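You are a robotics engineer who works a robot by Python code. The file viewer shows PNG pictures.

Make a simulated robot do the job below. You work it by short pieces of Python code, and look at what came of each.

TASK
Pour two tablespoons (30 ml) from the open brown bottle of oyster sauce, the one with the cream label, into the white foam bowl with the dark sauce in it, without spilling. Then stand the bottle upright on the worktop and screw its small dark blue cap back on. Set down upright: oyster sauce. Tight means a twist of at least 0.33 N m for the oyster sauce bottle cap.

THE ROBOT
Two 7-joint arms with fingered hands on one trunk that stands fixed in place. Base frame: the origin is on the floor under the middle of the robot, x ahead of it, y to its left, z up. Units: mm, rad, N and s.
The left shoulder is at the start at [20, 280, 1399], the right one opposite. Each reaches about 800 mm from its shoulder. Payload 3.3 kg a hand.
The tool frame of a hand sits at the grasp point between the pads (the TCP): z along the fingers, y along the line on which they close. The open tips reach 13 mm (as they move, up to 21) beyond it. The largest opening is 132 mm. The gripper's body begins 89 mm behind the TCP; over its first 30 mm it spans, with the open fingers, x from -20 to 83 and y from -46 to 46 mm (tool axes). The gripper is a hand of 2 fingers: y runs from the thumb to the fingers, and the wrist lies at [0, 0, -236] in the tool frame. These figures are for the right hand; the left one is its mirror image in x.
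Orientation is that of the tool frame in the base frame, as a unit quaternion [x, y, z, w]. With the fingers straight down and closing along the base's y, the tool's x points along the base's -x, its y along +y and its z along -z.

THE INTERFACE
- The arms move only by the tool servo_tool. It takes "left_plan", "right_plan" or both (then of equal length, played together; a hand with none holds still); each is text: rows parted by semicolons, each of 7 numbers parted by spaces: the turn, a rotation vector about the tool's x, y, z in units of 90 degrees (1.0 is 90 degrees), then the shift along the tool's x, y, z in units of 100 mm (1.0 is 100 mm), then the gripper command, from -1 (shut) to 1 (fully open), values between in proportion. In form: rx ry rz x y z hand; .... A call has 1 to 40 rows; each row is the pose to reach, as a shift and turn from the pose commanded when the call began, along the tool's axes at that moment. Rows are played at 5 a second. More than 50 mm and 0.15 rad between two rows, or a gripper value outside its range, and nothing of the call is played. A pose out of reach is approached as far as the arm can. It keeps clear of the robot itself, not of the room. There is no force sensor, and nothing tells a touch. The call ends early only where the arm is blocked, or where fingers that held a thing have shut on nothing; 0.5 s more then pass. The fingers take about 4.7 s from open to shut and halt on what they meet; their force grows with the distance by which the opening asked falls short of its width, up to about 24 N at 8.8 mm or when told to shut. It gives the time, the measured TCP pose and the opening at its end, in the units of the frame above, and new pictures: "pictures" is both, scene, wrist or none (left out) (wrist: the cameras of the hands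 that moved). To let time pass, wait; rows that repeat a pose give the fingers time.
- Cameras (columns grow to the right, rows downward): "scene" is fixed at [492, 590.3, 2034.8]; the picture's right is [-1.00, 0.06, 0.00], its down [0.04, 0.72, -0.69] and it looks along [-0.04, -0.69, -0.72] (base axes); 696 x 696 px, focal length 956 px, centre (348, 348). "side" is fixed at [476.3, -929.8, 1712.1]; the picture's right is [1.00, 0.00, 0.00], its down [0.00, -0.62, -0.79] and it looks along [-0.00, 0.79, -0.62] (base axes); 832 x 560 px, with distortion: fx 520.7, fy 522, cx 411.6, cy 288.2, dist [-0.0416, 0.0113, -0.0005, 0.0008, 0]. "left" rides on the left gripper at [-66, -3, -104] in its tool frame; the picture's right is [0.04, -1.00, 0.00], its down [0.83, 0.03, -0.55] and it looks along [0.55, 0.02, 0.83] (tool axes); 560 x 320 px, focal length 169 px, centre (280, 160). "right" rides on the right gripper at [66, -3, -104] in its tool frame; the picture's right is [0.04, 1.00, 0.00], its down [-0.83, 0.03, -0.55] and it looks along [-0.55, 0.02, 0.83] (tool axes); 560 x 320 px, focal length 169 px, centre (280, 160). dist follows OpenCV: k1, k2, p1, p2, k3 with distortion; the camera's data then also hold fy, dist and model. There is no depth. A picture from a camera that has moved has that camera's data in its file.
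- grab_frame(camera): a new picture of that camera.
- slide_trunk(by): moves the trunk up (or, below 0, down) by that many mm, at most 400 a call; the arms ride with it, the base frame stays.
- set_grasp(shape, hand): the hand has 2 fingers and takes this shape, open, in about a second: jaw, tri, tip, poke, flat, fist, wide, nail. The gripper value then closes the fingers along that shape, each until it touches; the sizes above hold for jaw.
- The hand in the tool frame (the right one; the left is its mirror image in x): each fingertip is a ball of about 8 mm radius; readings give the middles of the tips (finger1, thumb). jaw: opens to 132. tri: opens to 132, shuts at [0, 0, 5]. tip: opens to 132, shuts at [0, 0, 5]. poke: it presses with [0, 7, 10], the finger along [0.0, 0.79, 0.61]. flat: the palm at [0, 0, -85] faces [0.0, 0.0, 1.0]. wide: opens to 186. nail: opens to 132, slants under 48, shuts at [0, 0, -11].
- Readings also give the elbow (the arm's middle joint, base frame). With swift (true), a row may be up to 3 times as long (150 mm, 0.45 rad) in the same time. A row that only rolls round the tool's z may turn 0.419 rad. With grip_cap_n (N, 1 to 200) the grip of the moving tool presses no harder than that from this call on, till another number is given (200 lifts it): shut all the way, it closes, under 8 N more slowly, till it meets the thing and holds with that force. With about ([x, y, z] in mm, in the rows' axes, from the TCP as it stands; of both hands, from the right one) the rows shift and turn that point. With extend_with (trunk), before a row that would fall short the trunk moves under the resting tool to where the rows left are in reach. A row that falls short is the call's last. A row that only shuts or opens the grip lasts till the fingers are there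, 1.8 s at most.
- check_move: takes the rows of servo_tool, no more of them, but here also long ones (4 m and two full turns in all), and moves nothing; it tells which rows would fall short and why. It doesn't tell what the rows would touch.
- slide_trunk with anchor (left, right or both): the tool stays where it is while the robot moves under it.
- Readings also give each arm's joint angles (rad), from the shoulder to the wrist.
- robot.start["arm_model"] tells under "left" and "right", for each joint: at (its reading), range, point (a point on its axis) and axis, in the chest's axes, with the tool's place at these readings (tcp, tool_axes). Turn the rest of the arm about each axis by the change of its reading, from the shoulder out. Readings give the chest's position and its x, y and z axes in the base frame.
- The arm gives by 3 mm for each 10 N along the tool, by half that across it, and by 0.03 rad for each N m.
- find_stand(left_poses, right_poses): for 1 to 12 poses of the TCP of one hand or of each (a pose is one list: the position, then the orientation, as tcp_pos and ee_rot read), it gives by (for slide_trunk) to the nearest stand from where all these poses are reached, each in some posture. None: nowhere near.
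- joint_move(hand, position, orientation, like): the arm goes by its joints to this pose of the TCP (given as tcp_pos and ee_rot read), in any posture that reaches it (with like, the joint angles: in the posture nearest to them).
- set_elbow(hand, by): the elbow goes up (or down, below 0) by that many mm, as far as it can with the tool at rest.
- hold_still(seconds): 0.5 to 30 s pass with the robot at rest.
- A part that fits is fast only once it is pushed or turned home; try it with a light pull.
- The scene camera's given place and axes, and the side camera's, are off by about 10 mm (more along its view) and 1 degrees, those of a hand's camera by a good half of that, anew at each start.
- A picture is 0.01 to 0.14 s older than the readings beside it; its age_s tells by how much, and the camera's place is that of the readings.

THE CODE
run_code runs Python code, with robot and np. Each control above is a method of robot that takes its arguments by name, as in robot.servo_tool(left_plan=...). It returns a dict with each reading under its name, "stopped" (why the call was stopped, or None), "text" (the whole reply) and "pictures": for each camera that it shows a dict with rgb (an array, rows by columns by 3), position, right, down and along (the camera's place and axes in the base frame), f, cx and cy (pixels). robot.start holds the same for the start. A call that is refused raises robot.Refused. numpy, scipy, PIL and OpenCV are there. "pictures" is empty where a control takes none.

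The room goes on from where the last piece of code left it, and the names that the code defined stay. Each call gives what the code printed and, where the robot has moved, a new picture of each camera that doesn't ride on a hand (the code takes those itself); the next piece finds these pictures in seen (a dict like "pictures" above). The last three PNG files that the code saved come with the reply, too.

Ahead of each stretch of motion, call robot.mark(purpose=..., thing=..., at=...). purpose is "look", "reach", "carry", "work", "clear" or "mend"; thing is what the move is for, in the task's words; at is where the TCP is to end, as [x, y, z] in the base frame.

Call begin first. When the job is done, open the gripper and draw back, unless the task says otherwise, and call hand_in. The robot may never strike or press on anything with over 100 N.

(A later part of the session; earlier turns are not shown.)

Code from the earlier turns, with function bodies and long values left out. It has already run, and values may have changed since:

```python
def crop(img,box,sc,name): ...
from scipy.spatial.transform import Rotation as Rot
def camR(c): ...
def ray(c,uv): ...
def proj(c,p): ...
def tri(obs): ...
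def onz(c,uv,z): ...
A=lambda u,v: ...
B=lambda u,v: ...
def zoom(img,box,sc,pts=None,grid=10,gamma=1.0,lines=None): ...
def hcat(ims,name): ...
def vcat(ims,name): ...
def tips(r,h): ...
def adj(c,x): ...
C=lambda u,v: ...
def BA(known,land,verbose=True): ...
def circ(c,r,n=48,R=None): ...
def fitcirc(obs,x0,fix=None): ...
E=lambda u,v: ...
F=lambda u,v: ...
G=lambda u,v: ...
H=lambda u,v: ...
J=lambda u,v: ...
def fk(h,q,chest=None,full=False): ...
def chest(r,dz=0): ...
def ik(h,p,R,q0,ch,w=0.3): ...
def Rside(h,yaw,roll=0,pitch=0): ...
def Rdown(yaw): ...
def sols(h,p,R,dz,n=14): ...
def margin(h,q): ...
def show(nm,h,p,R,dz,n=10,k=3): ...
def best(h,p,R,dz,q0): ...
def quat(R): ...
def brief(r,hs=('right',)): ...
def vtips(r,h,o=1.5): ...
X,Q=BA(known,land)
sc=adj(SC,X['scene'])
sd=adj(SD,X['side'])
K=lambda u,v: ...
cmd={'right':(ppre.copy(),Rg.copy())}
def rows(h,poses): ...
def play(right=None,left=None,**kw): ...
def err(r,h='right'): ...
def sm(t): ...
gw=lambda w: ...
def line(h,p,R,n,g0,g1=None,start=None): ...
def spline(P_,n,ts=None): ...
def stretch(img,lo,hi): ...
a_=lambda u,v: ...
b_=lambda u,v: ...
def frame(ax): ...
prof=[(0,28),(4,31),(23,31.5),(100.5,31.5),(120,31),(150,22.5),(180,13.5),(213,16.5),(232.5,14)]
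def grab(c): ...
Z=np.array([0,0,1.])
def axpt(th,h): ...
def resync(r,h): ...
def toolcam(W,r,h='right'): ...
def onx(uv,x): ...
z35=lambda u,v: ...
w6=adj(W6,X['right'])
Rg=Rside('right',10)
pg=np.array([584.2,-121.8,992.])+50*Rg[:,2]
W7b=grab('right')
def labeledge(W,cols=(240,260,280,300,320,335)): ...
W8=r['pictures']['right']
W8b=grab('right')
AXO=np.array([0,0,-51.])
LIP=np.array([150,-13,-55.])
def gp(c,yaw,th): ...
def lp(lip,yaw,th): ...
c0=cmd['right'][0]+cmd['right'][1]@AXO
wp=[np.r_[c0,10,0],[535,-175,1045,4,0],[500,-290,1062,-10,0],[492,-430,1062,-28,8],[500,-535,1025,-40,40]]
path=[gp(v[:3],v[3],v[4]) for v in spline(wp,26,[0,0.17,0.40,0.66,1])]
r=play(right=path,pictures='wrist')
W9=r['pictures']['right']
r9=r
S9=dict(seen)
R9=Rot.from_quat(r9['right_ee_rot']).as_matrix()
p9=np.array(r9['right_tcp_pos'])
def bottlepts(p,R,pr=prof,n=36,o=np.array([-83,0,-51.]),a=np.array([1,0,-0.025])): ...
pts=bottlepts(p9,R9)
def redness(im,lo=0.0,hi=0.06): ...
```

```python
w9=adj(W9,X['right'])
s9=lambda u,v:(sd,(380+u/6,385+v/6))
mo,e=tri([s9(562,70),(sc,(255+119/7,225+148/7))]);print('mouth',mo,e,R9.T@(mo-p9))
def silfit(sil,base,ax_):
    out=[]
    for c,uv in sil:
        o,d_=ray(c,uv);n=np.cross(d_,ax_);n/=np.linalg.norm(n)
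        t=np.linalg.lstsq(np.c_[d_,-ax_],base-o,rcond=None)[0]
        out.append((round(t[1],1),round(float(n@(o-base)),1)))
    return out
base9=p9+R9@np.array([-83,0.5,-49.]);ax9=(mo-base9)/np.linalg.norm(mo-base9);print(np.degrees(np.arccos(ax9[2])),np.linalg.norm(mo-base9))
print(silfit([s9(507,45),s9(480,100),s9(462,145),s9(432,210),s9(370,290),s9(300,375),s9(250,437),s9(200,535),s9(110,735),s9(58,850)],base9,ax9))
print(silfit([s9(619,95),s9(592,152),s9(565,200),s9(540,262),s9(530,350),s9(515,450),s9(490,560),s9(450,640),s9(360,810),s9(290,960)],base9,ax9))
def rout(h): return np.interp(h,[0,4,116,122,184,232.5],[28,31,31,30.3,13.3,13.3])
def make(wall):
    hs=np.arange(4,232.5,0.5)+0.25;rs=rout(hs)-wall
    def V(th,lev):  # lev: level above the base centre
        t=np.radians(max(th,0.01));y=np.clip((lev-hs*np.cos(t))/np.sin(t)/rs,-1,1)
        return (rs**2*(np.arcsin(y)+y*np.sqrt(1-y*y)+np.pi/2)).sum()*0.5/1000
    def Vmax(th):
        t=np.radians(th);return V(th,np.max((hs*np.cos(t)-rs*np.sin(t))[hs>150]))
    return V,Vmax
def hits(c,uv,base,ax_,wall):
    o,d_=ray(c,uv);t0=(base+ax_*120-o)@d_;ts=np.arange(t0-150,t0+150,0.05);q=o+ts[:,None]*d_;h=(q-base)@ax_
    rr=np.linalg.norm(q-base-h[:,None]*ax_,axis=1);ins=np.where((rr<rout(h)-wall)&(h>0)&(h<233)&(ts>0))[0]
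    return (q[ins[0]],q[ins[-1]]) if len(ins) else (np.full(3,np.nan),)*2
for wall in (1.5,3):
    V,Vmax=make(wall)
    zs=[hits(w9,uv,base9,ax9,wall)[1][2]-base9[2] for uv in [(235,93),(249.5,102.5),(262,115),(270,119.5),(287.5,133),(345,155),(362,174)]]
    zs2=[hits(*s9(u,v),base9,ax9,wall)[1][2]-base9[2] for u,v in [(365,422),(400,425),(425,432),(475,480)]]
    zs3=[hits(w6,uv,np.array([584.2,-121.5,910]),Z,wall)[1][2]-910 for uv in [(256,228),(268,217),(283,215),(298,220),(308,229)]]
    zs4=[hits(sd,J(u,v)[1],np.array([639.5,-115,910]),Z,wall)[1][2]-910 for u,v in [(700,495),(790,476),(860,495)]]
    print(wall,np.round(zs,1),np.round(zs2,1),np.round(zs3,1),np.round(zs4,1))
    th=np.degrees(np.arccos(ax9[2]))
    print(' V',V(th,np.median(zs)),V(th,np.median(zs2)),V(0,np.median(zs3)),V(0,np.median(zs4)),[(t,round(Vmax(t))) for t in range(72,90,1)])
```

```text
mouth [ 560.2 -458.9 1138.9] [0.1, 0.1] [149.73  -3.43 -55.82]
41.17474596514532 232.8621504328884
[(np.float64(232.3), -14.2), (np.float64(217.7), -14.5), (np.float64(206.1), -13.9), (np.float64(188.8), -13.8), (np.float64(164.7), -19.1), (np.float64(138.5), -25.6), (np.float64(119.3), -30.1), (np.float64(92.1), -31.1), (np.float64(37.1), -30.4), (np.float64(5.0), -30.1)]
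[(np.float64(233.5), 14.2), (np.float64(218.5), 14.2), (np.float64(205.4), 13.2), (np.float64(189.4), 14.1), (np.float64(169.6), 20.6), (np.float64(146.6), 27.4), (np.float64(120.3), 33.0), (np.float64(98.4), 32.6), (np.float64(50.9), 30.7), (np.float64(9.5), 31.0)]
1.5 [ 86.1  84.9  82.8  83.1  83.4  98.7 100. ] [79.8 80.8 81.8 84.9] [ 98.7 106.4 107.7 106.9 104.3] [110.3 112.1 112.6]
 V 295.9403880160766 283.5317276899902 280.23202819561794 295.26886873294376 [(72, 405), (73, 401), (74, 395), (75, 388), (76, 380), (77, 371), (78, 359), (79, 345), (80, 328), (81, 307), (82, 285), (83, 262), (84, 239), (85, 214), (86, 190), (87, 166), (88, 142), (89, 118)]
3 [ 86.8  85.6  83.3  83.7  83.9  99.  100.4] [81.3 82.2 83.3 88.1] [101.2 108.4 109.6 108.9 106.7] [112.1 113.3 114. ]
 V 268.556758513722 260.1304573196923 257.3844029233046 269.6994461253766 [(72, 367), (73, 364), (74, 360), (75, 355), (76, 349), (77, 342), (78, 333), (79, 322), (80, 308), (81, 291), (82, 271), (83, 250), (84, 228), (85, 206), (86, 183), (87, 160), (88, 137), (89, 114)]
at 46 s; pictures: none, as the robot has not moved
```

```python
LIP=np.array([150,-16,-56.]);OFF=np.array([0,3,-1.5])  # commanded minus measured
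p0,R0=cmd['right'];l0=p0+R0@LIP;print(l0)
LXY=np.array([594,-428.])
def lipat(th): return np.r_[LXY,np.interp(th,[70,75,80,85,90,100],[1032,1014,1000,992,988,985])]+OFF
path=[]
for i in range(1,15):
    u=sm(i/14);th=40+35*u
    c1=lp(lipat(75),-40,75);c1=c1[0]+c1[1]@AXO;c0=p0+R0@AXO
    path.append(gp(c0+(c1-c0)*u,-40,th))
print([round(bottlepts(p,R)[:,2].min()) for p,R,_ in path],[round((p+R@[0,-54,-46])[2]) for p,R,_ in path])
robot.mark(purpose='work',thing='pour oyster sauce into the white foam bowl',at=path[-1][0].tolist())
r=play(right=path,pictures='both');brief(r);print(err(r),r['pictures'].keys())
r10=r;S10=r['pictures'];print(labeledge(S10['right']))
def view(S,name='a.png',pts=None):
    ims=[]
    if 'scene' in S: ims.append(zoom(S['scene']['rgb'],(195,270,335,400),6,None if pts is None else proj(sc,pts),10,0.9))
    if 'side' in S: ims.append(zoom(S['side']['rgb'],(420,395,540,510),6.5,None if pts is None else proj(sd,pts),10,0.9))
    return hcat(ims,name)
view(S10);zoom(S10['right']['rgb'],(0,0,560,320),2,None,20,0.8).save('b.png')
```

```text
[ 566.02 -448.54 1129.62]
[943, 943, 942, 941, 940, 939, 938, 938, 938, 938, 938, 938, 939, 939] [989, 987, 983, 978, 973, 967, 962, 956, 951, 946, 942, 939, 938, 937]
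t 49.2 stopped None chest [4.4, -2.0, 1347.5]
  right [539.0, -576.7, 991.1] [0.675, 0.212, 0.38, 0.596] w 10.1 [[0.2, 2.3, -0.5], [0.0, -9.3, 2.0]] q [0.318, 0.382, -0.41, 0.92, 0.864, -0.082, 0.922] el [129.0, -379.2, 1098.2]
(array([-2.1, -1.5,  2. ]), array([ 0.1 , -0.01, -0.04])) dict_keys(['scene', 'right'])
[237.02, 256.14, 259.89, 259.93, 256.07, 249.28]
at 50 s; pictures: scene, side, a.png, b.png
```

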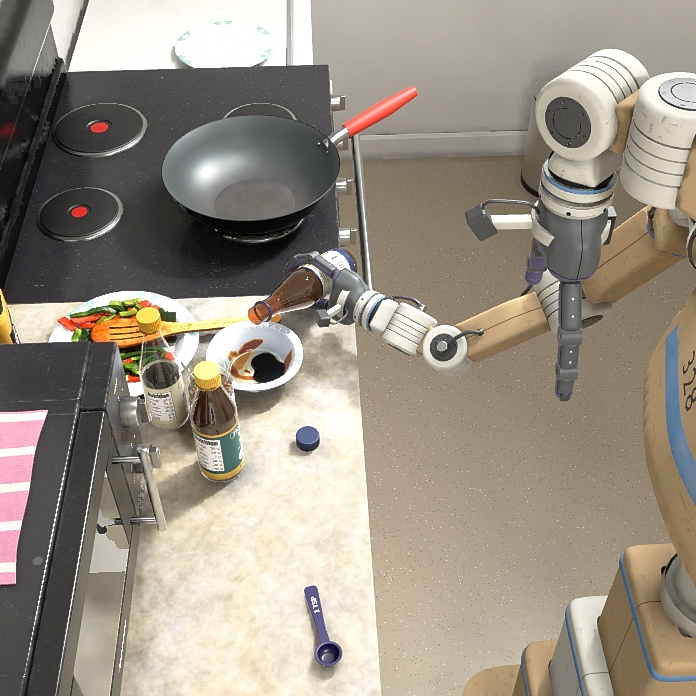

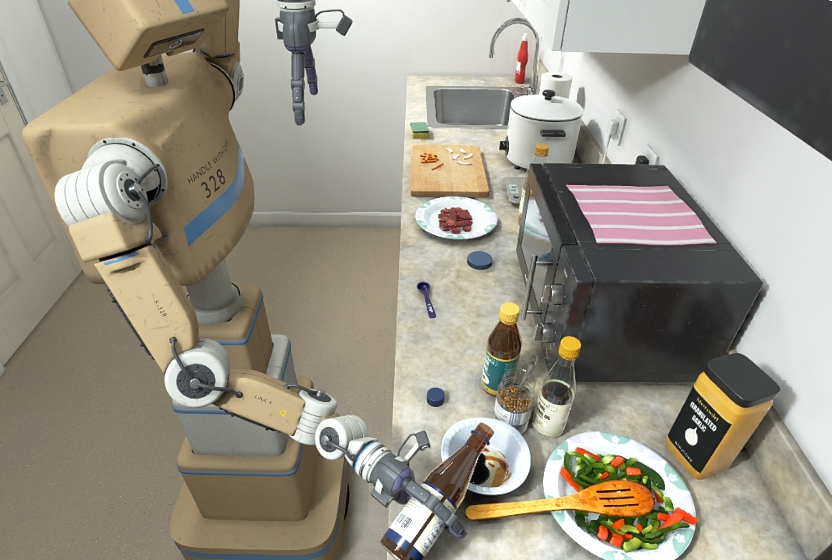

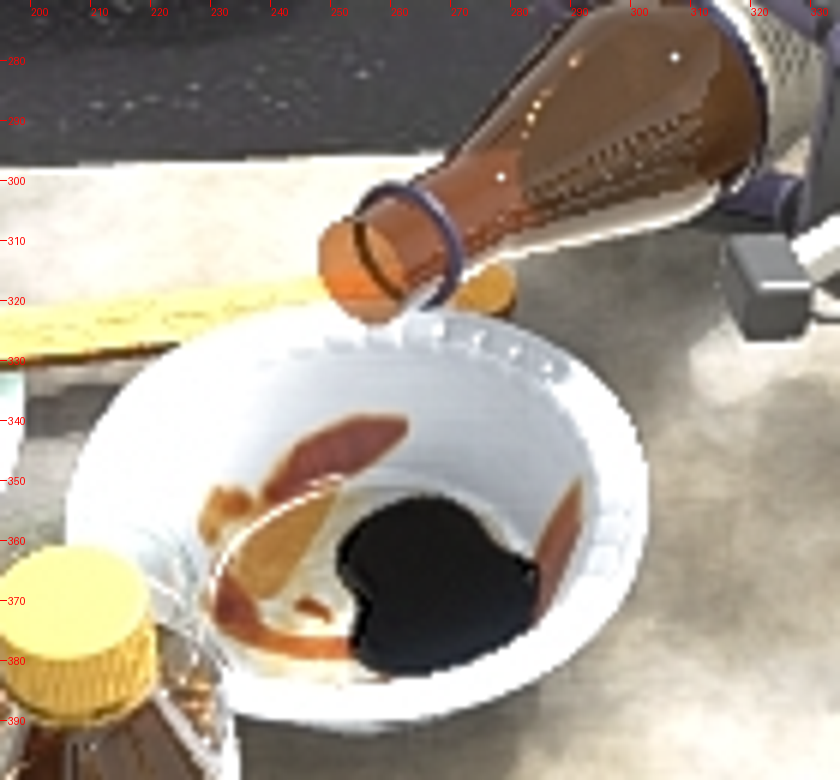

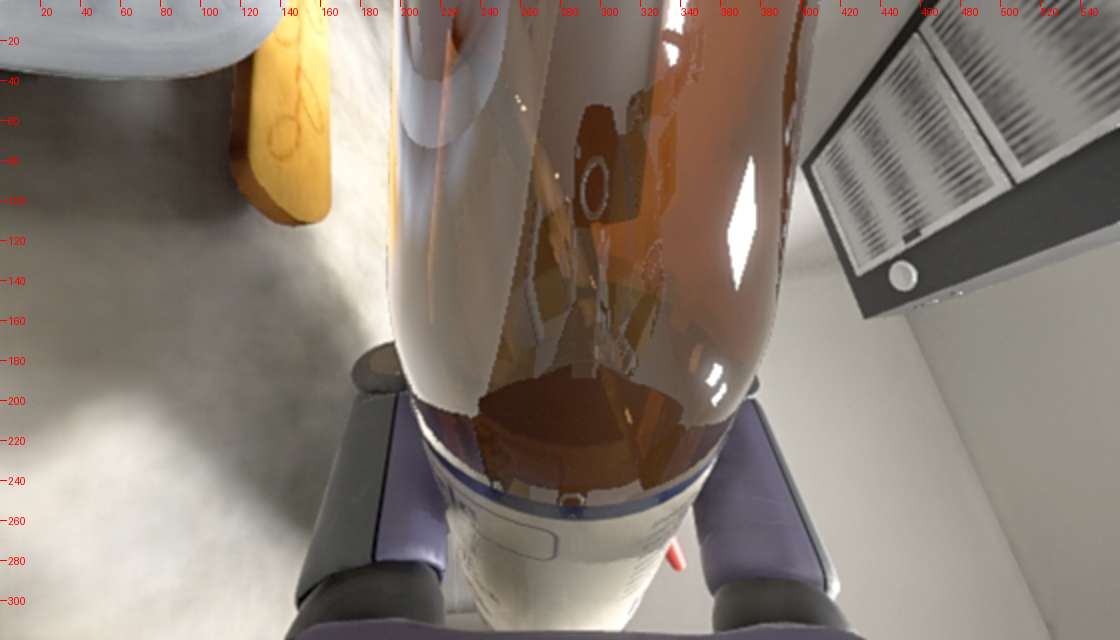

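```python
S10b={c:grab(c) for c in('scene','side','right')}
def pose(r,h='right'): return np.array(r[h+'_tcp_pos'],float),Rot.from_quat(r[h+'_ee_rot']).as_matrix()
p10,R10=pose(r10)
BO=np.array([-83,0.5,-49.]);BAx=np.array([149.7,-3.4,-55.8])-BO;BAx/=np.linalg.norm(BAx)
lip=p10+R10@LIP;print(lip)
pts=np.r_[bottlepts(p10,R10,[(100.5,31.5),(213,16.5),(232.5,14)],o=BO,a=BAx),[[lip[0],lip[1],z] for z in np.arange(912,lip[2],5)]]
view(S10b,'a.png',pts)
W10=S10b['right'];w10=adj(W10,X['right']);print(w10['position'])
V,Vmax=make(2.5)
b10=p10+R10@BO;a10=R10@BAx;th10=np.degrees(np.arccos(a10[2]));print(th10)
from scipy.optimize import brentq
def surf(base,ax_,vol,wall=2.5):
    V,_=make(wall);th=np.degrees(np.arccos(ax_[2]));lev=brentq(lambda l:V(th,l)-vol,-100,260);t=np.radians(th)
    F_=frame(ax_);hs=np.arange(4,232.5,0.25);y=(lev-hs*np.cos(t))/np.sin(t);rs=rout(hs)-wall;m=np.abs(y)<rs
    x=np.sqrt(rs[m]**2-y[m]**2);q=np.r_[np.c_[x,y[m],hs[m]],np.c_[-x,y[m],hs[m]][::-1]]
    return base+q@F_.T
L=[proj(w10,surf(b10,a10,v)) for v in (270,240)]
hcat([zoom(stretch(W10['rgb'],20,140),(215,0,375,260),4),zoom(redness(W10['rgb'],-0.02,0.05),(215,0,375,260),4,lines=L)],'b.png')
hcat([zoom(redness(S10b['scene']['rgb'],0,0.25),(245,265,330,330),9,lines=[proj(sc,surf(b10,a10,v)) for v in (270,240)]),zoom(stretch(S10b['side']['rgb'],10,170),(420,415,500,505),8,lines=[proj(sd,surf(b10,a10,v)) for v in (270,240)])],'c.png')
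```

```text
[ 592.   -426.62 1014.74]
[ 499.86 -461.26 1001.71]
75.87991079146305
at 50 s; pictures: a.png, b.png, c.png
```

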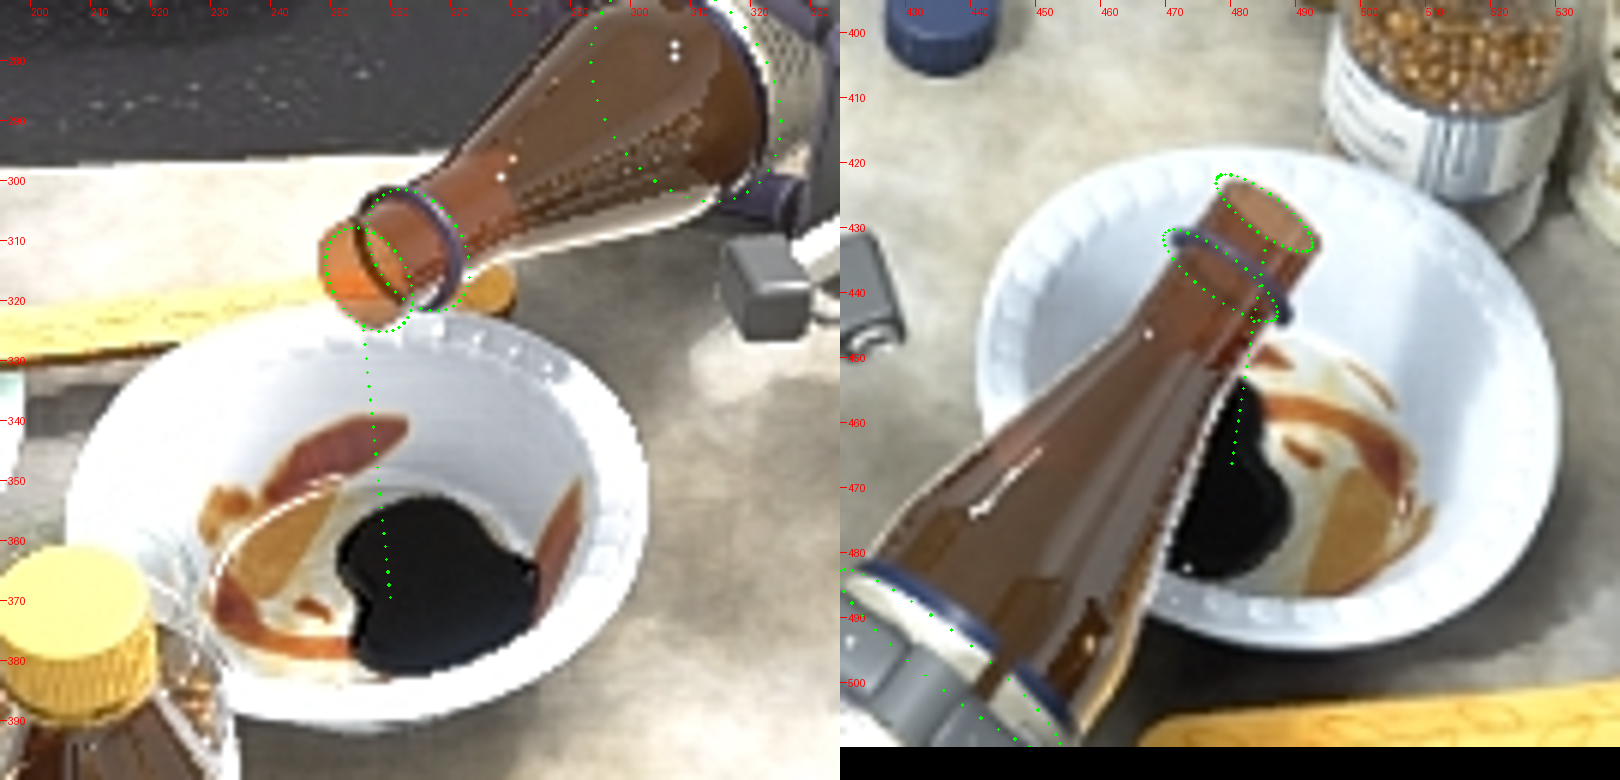

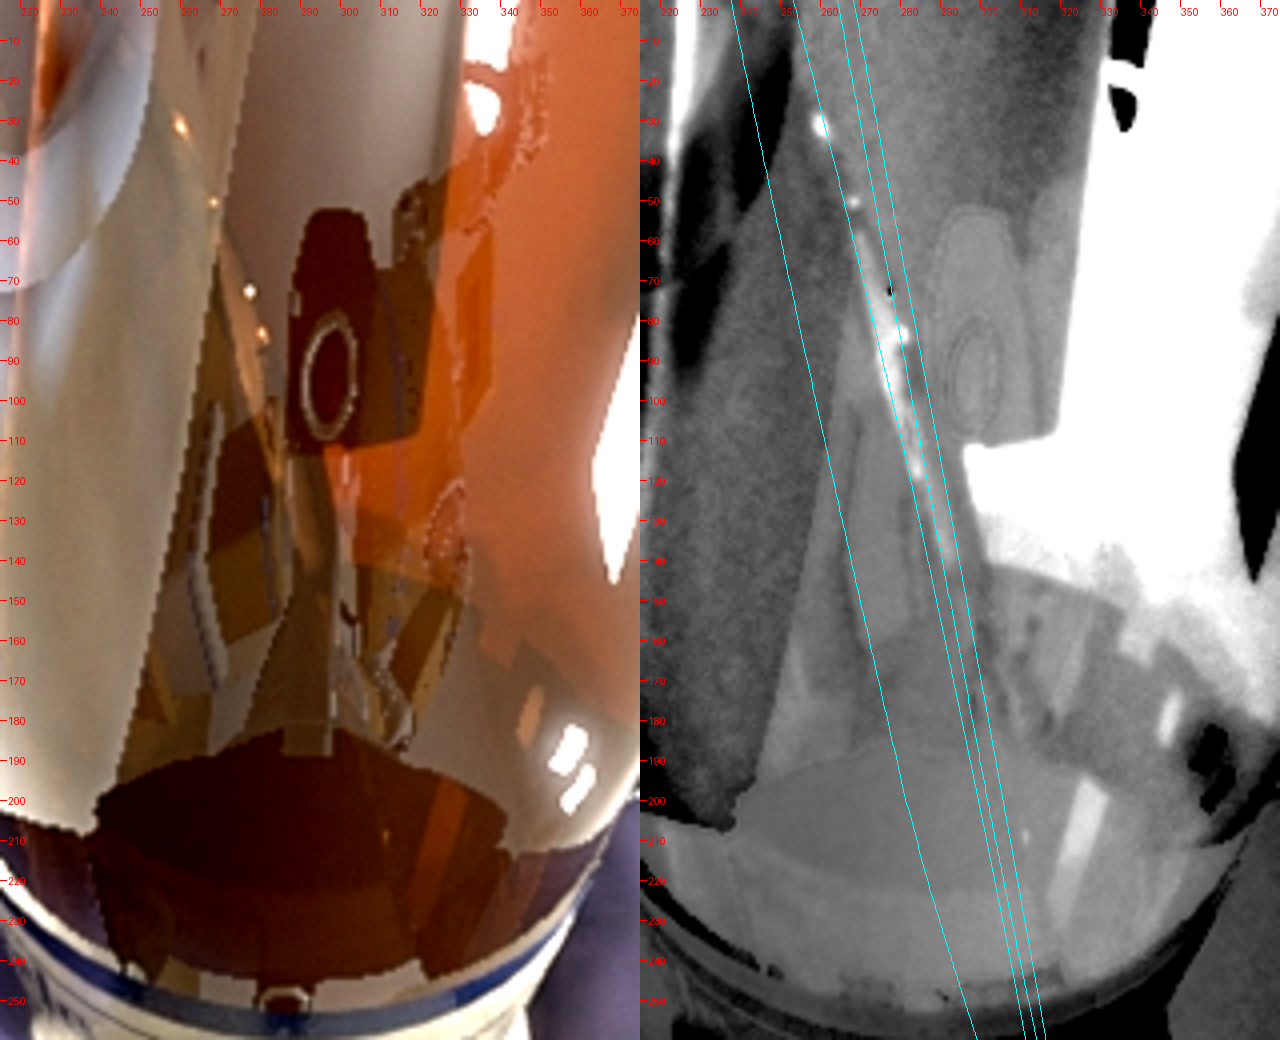

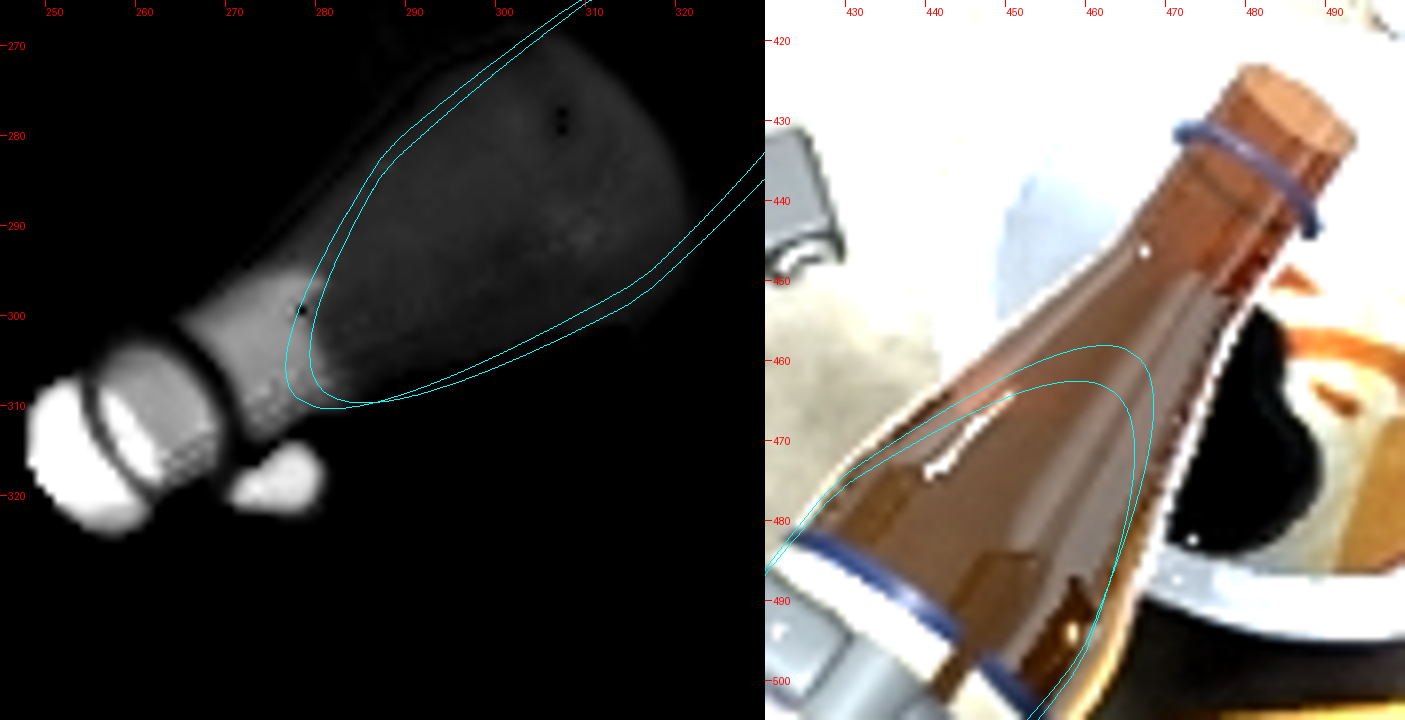

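```python
LXY=np.array([596,-427.])
def lipat(th): return np.r_[LXY,np.interp(th,[70,75,80,85,90,100],[1032,1014,1003,1000,998,995])]+OFF
def tp(th): return lp(lipat(th),-40,th)
def stream(im,lip):
    u,v=proj(sc,lip);u=int(round(u));v=int(round(v))
    g=im[v+3:min(v+7,338),u-9:u+7,2].astype(float);bg=np.percentile(g,80,axis=1,keepdims=True)
    dk=(1-g/bg);return float(np.where(dk>0.2,dk,0).sum(1).min())
def tilt(r):
    p,R=pose(r);return float(np.degrees(np.arccos((R@BAx)[2])))
log=[]
def step(ths):
    r=play(right=[tp(t) for t in ths],pictures='both');p,R=pose(r)
    w=stream(r['pictures']['scene']['rgb'],p+R@LIP);log.append((r['t'],ths[-1],tilt(r),w,r))
    print('t %.1f cmd %.2f tilt %.2f stream %.2f'%log[-1][:4]);return w
print(stream(S10b['scene']['rgb'],lip),stream(S10b['scene']['rgb'],lip-[0,0,12]))
robot.mark(purpose='work',thing='pour oyster sauce into the white foam bowl',at=tp(82)[0].tolist())
th=78.5;w=step([75.6,76.5,77.4,78.1,78.5])
while w<0.25 and th<87:
    th+=0.7;w=step([th-0.35,th])
if w>=0.25:
    if w<3: w=step([th]*3)
    step([th-1.5,th-3.5,th-5])
    th-=5
vcat([hcat([zoom(l[4]['pictures']['scene']['rgb'],(215,295,305,390),4,None,0) for l in log[-8:][i:i+4]],None) for i in (0,4) if log[-8:][i:i+4]],'a.png')
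```

```text
0.0 0.0
t 51.3 cmd 78.50 tilt 79.71 stream 0.00
t 52.0 cmd 79.20 tilt 80.00 stream 0.00
t 52.8 cmd 79.90 tilt 80.77 stream 0.00
t 53.4 cmd 80.60 tilt 81.89 stream 0.00
t 54.3 cmd 81.30 tilt 82.29 stream 0.00
t 54.9 cmd 82.00 tilt 83.09 stream 0.00
t 55.6 cmd 82.70 tilt 83.60 stream 0.00
t 56.2 cmd 83.40 tilt 84.40 stream 0.00
t 56.8 cmd 84.10 tilt 85.12 stream 0.00
t 57.5 cmd 84.80 tilt 85.81 stream 0.00
t 58.9 cmd 85.50 tilt 86.54 stream 0.00
t 59.7 cmd 86.20 tilt 87.05 stream 0.00
t 60.5 cmd 86.90 tilt 87.77 stream 0.00
t 61.3 cmd 87.60 tilt 88.46 stream 0.00
at 61 s; pictures: scene, side, a.png
```

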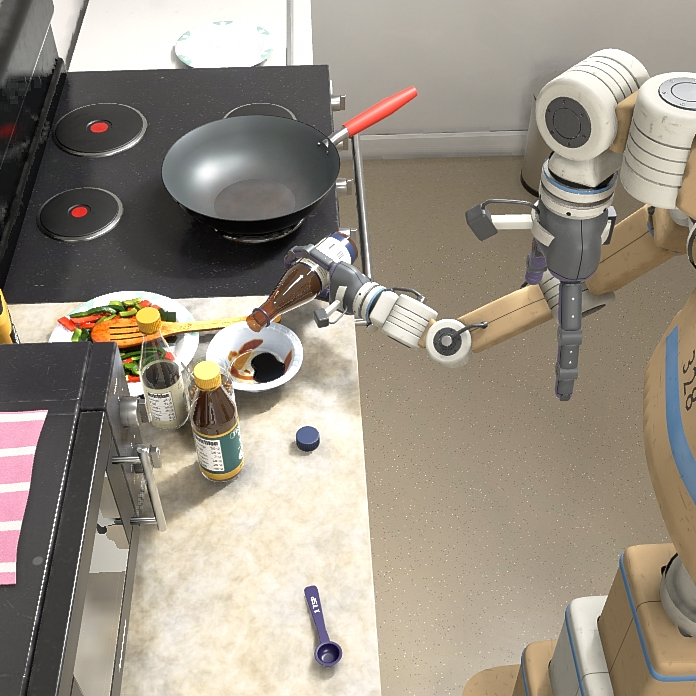

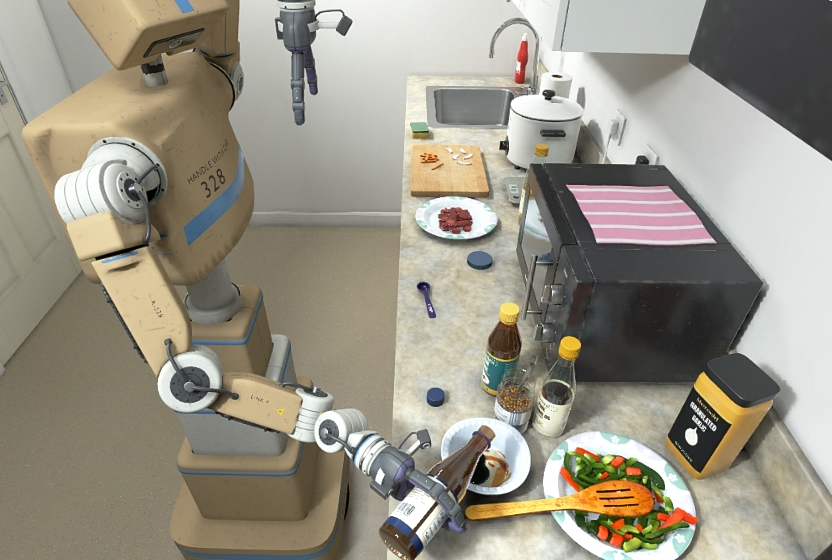

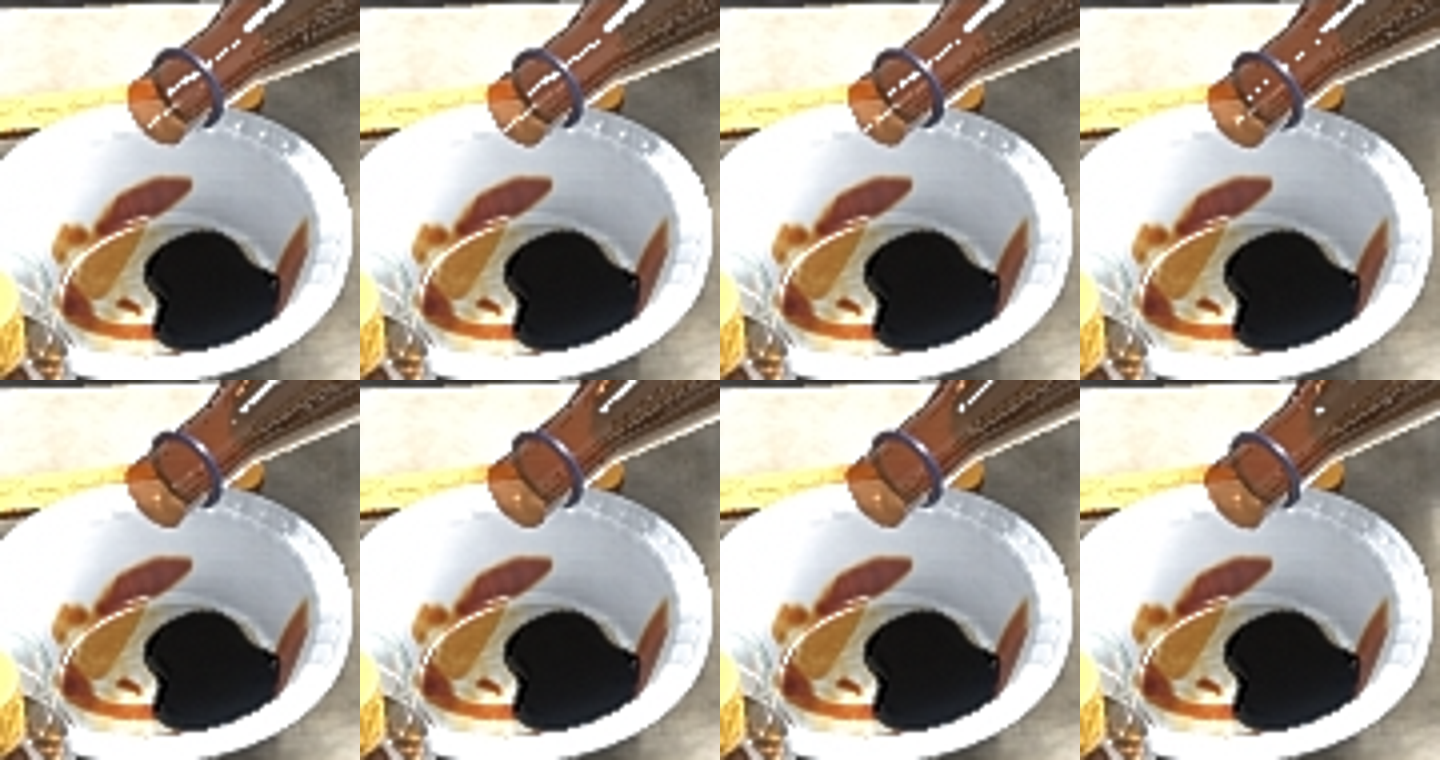

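```python
def lvl(r,W=None,vols=(270,240),box=(230,0,390,260),s_=3):
    W=W or r['pictures']['right'];p,R=pose(r);c=adj(W,X['right'])
    L=[proj(c,surf(p+R@BO,R@BAx,v)) for v in vols]
    return vcat([zoom(stretch(W['rgb'],20,140),box,s_,None,20),zoom(redness(W['rgb'],-0.02,0.08),box,s_,None,20,lines=L)],None)
S11={c:grab(c) for c in('scene','side','right')}
hcat([lvl(log[i][4]) for i in (1,5,9)]+[lvl(log[-1][4],S11['right'])],'b.png')
view(S11)
print(labeledge(S11['right']))
```

```text
[237.07, 256.02, 259.73, 259.72, 255.76, 248.97]
at 61 s; pictures: b.png, a.png
```

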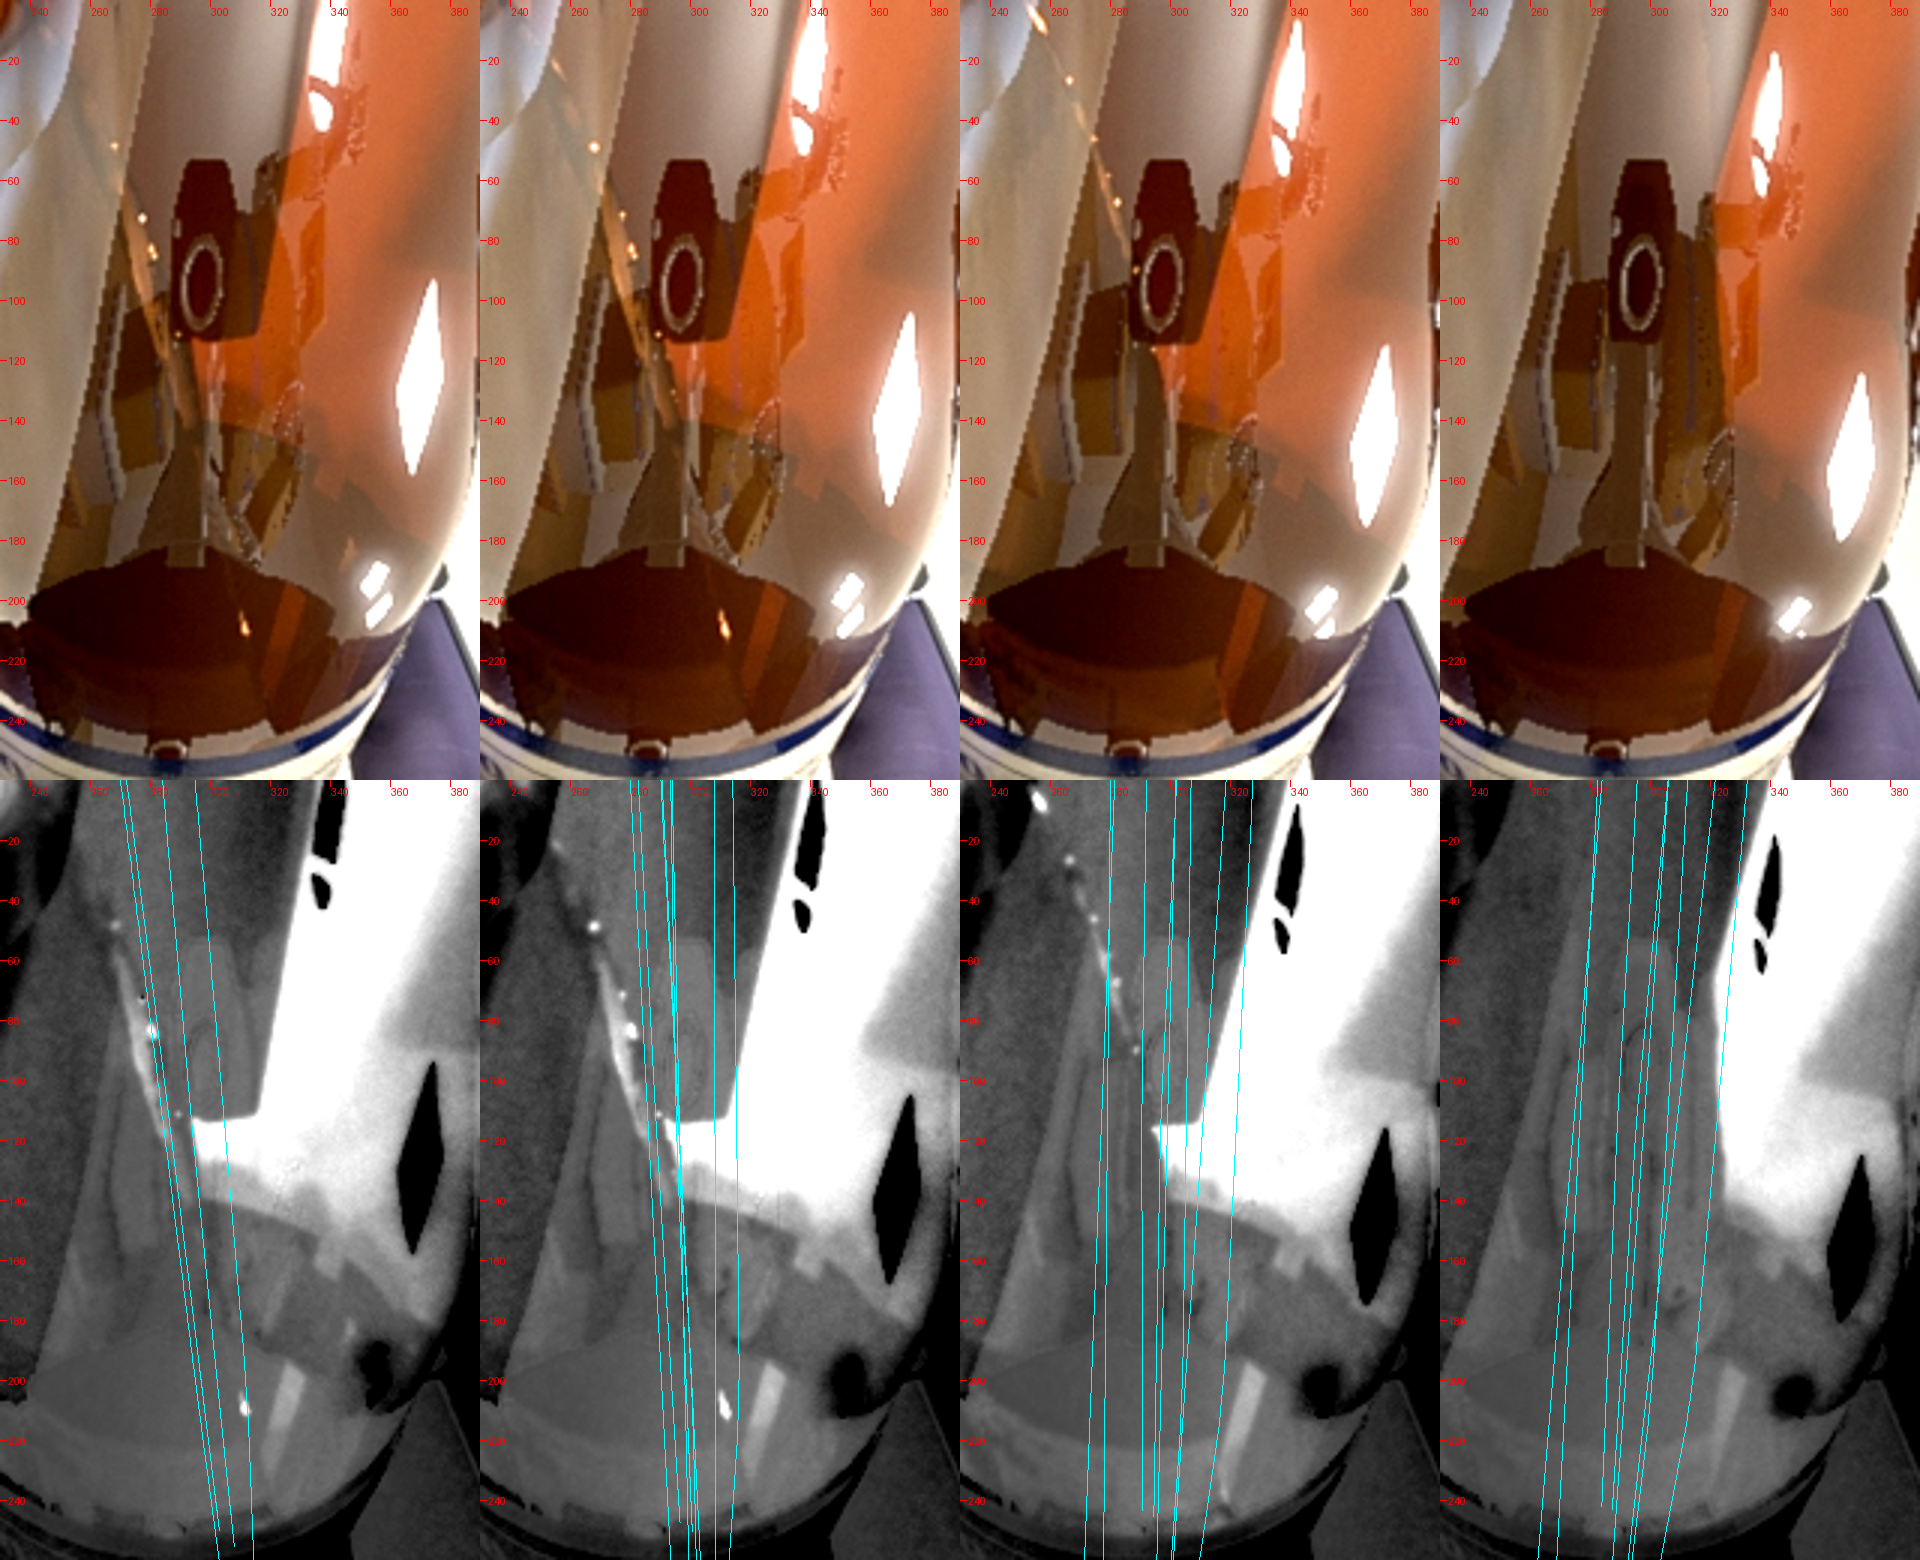

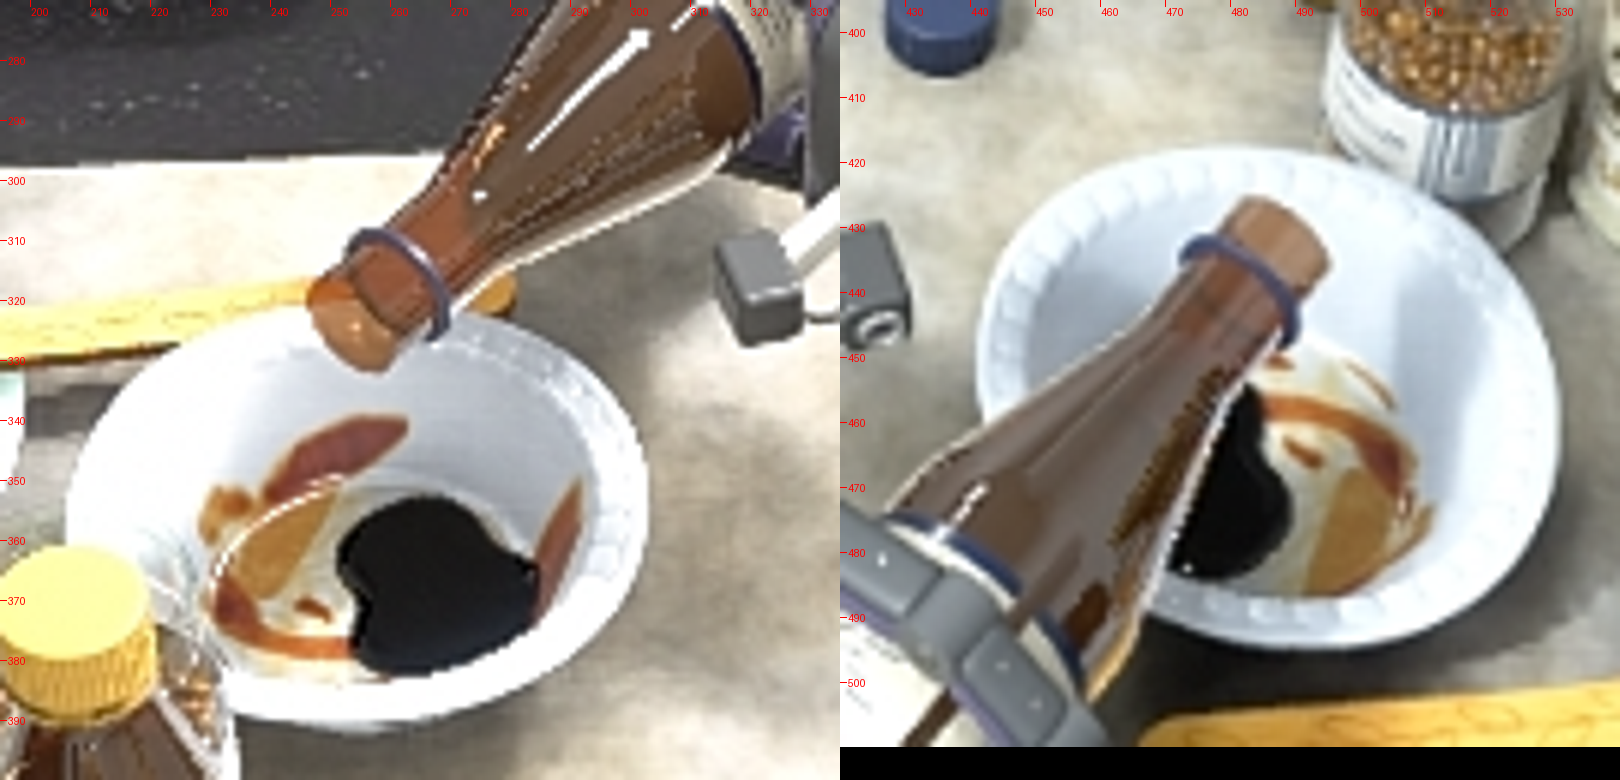

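```python
def lipat(th): return np.r_[LXY,np.interp(th,[60,70,75,80,85,90,120],[1068,1032,1014,1003,1000,998,998])]+OFF
robot.mark(purpose='work',thing='pour oyster sauce into the white foam bowl',at=tp(96)[0].tolist())
n0=len(log);w=0
while w<0.25 and th<101:
    th+=1.0;w=step([th-0.5,th])
thon=th
if w>=0.25:
    if w<4: w=step([th]*3)
    step([th-3,th-8,th-13,th-16]);th-=16
def film(L,name,n=5,box=(215,295,305,390),s_=3.5):
    vcat([hcat([zoom(l[4]['pictures']['scene']['rgb'],box,s_,None,0) for l in L[i:i+n]],None) for i in range(0,len(L),n)],name)
film(log[n0:][-15:],'a.png')
```

```text
t 61.9 cmd 88.60 tilt 89.73 stream 0.00
t 62.8 cmd 89.60 tilt 90.56 stream 0.00
t 63.4 cmd 90.60 tilt 91.79 stream 0.00
t 64.1 cmd 91.60 tilt 92.63 stream 0.00
t 65.3 cmd 92.60 tilt 93.57 stream 0.00
t 66.1 cmd 93.60 tilt 94.55 stream 0.00
t 66.8 cmd 94.60 tilt 95.49 stream 0.00
t 67.4 cmd 95.60 tilt 96.36 stream 0.00
t 68.2 cmd 96.60 tilt 97.59 stream 0.00
t 68.8 cmd 97.60 tilt 98.90 stream 0.00
t 69.5 cmd 98.60 tilt 99.45 stream 0.00
t 70.6 cmd 99.60 tilt 100.57 stream 0.00
t 71.7 cmd 100.60 tilt 101.48 stream 1.15
t 72.9 cmd 100.60 tilt 101.41 stream 1.98
t 74.8 cmd 84.60 tilt 85.49 stream 0.00
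at 75 s; pictures: scene, side, a.png
```

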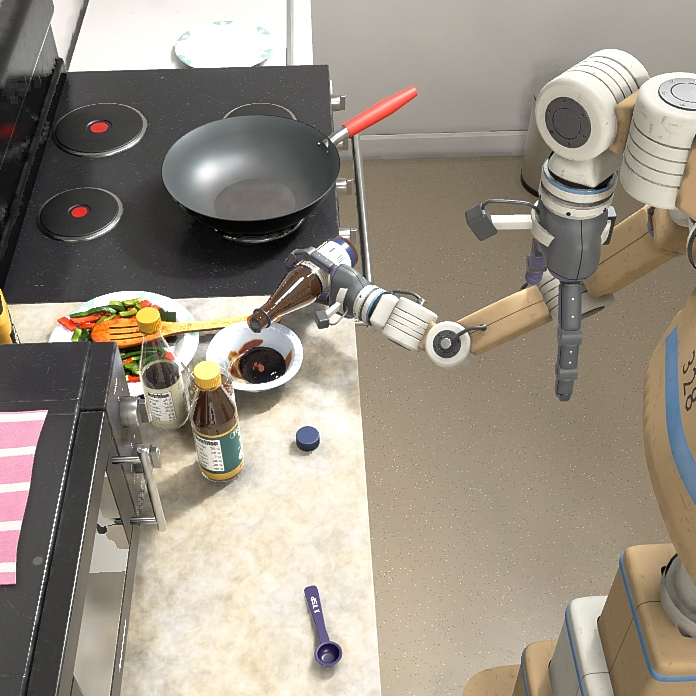

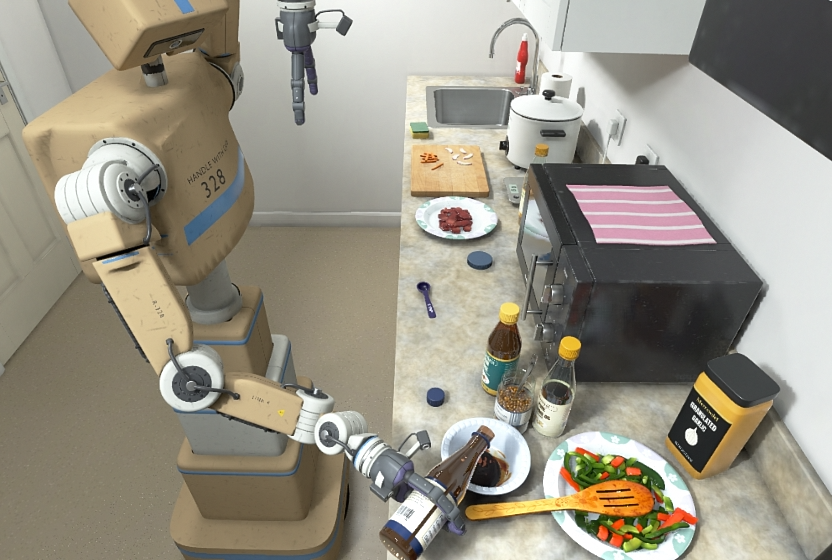

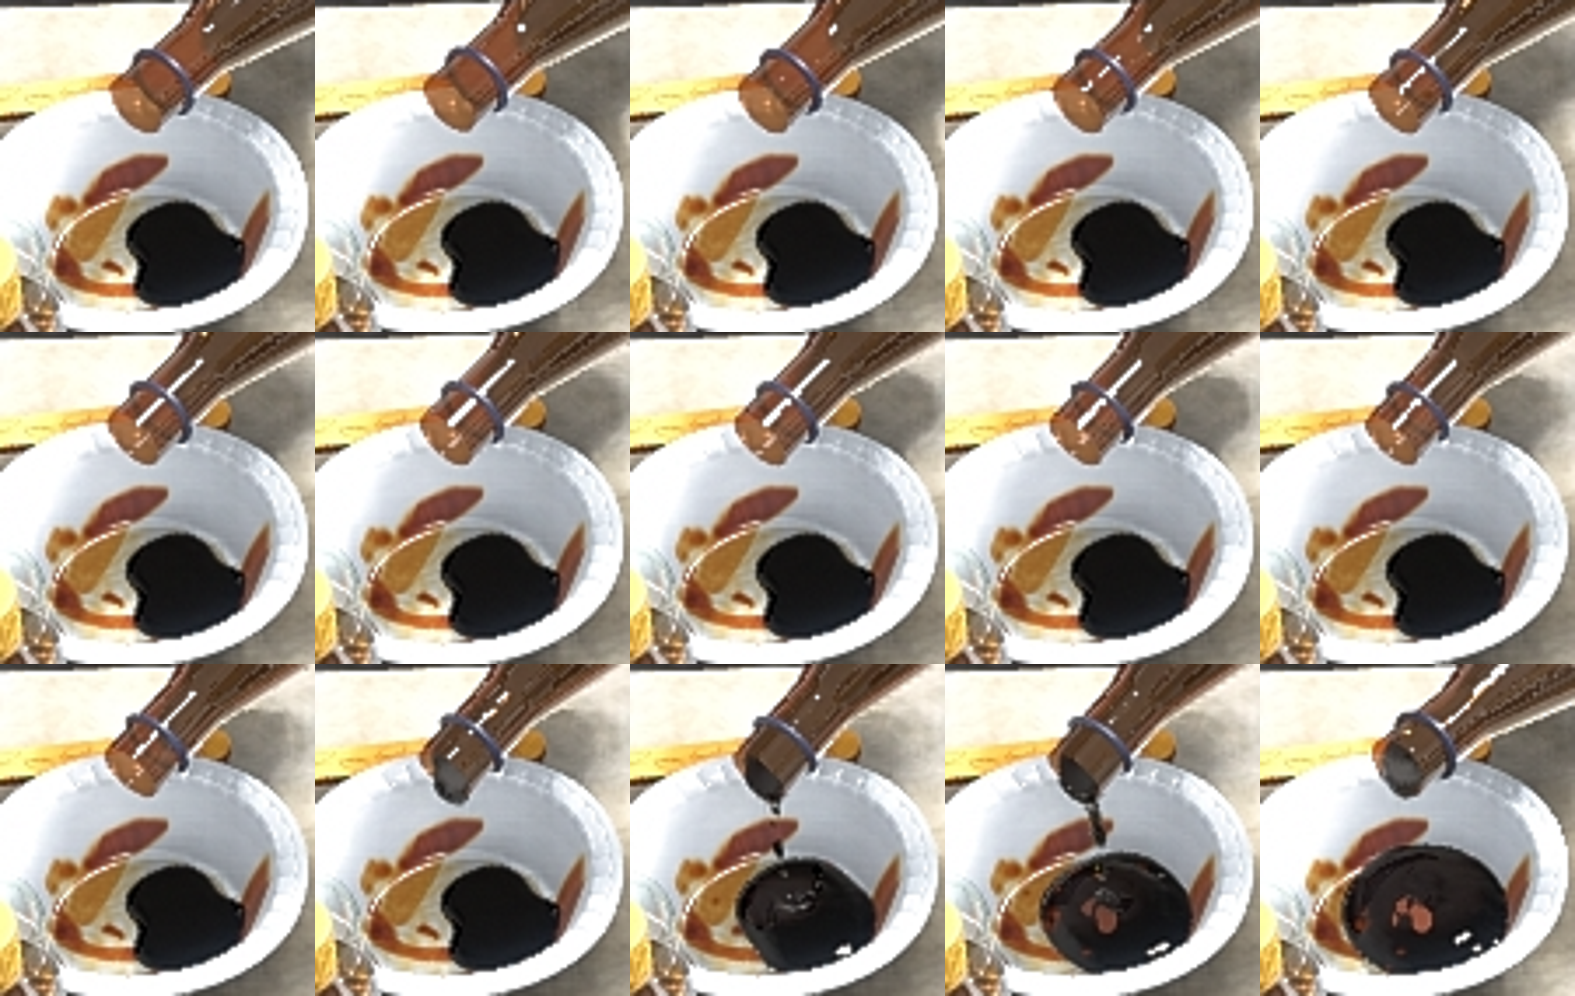

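```python
S12={c:grab(c) for c in('scene','side','right')};r12=log[-1][4]
hcat([zoom(S12['scene']['rgb'],(215,300,305,395),10,None,10,0.55),zoom(S12['side']['rgb'],(455,418,535,500),11,None,10,0.55)],'a.png')
vcat([hcat([zoom(l[4]['pictures']['scene']['rgb'],(222,310,298,392),9,None,10,0.55) for l in log[-4:][i:i+2]],None) for i in (0,2)],'b.png')
hcat([lvl(log[i][4],vols=(),box=(280,0,420,260)) for i in (-5,-4,-3,-2)]+[lvl(r12,S12['right'],vols=(),box=(280,0,420,260))],'c.png')
```

```text
at 76 s; pictures: a.png, b.png
```

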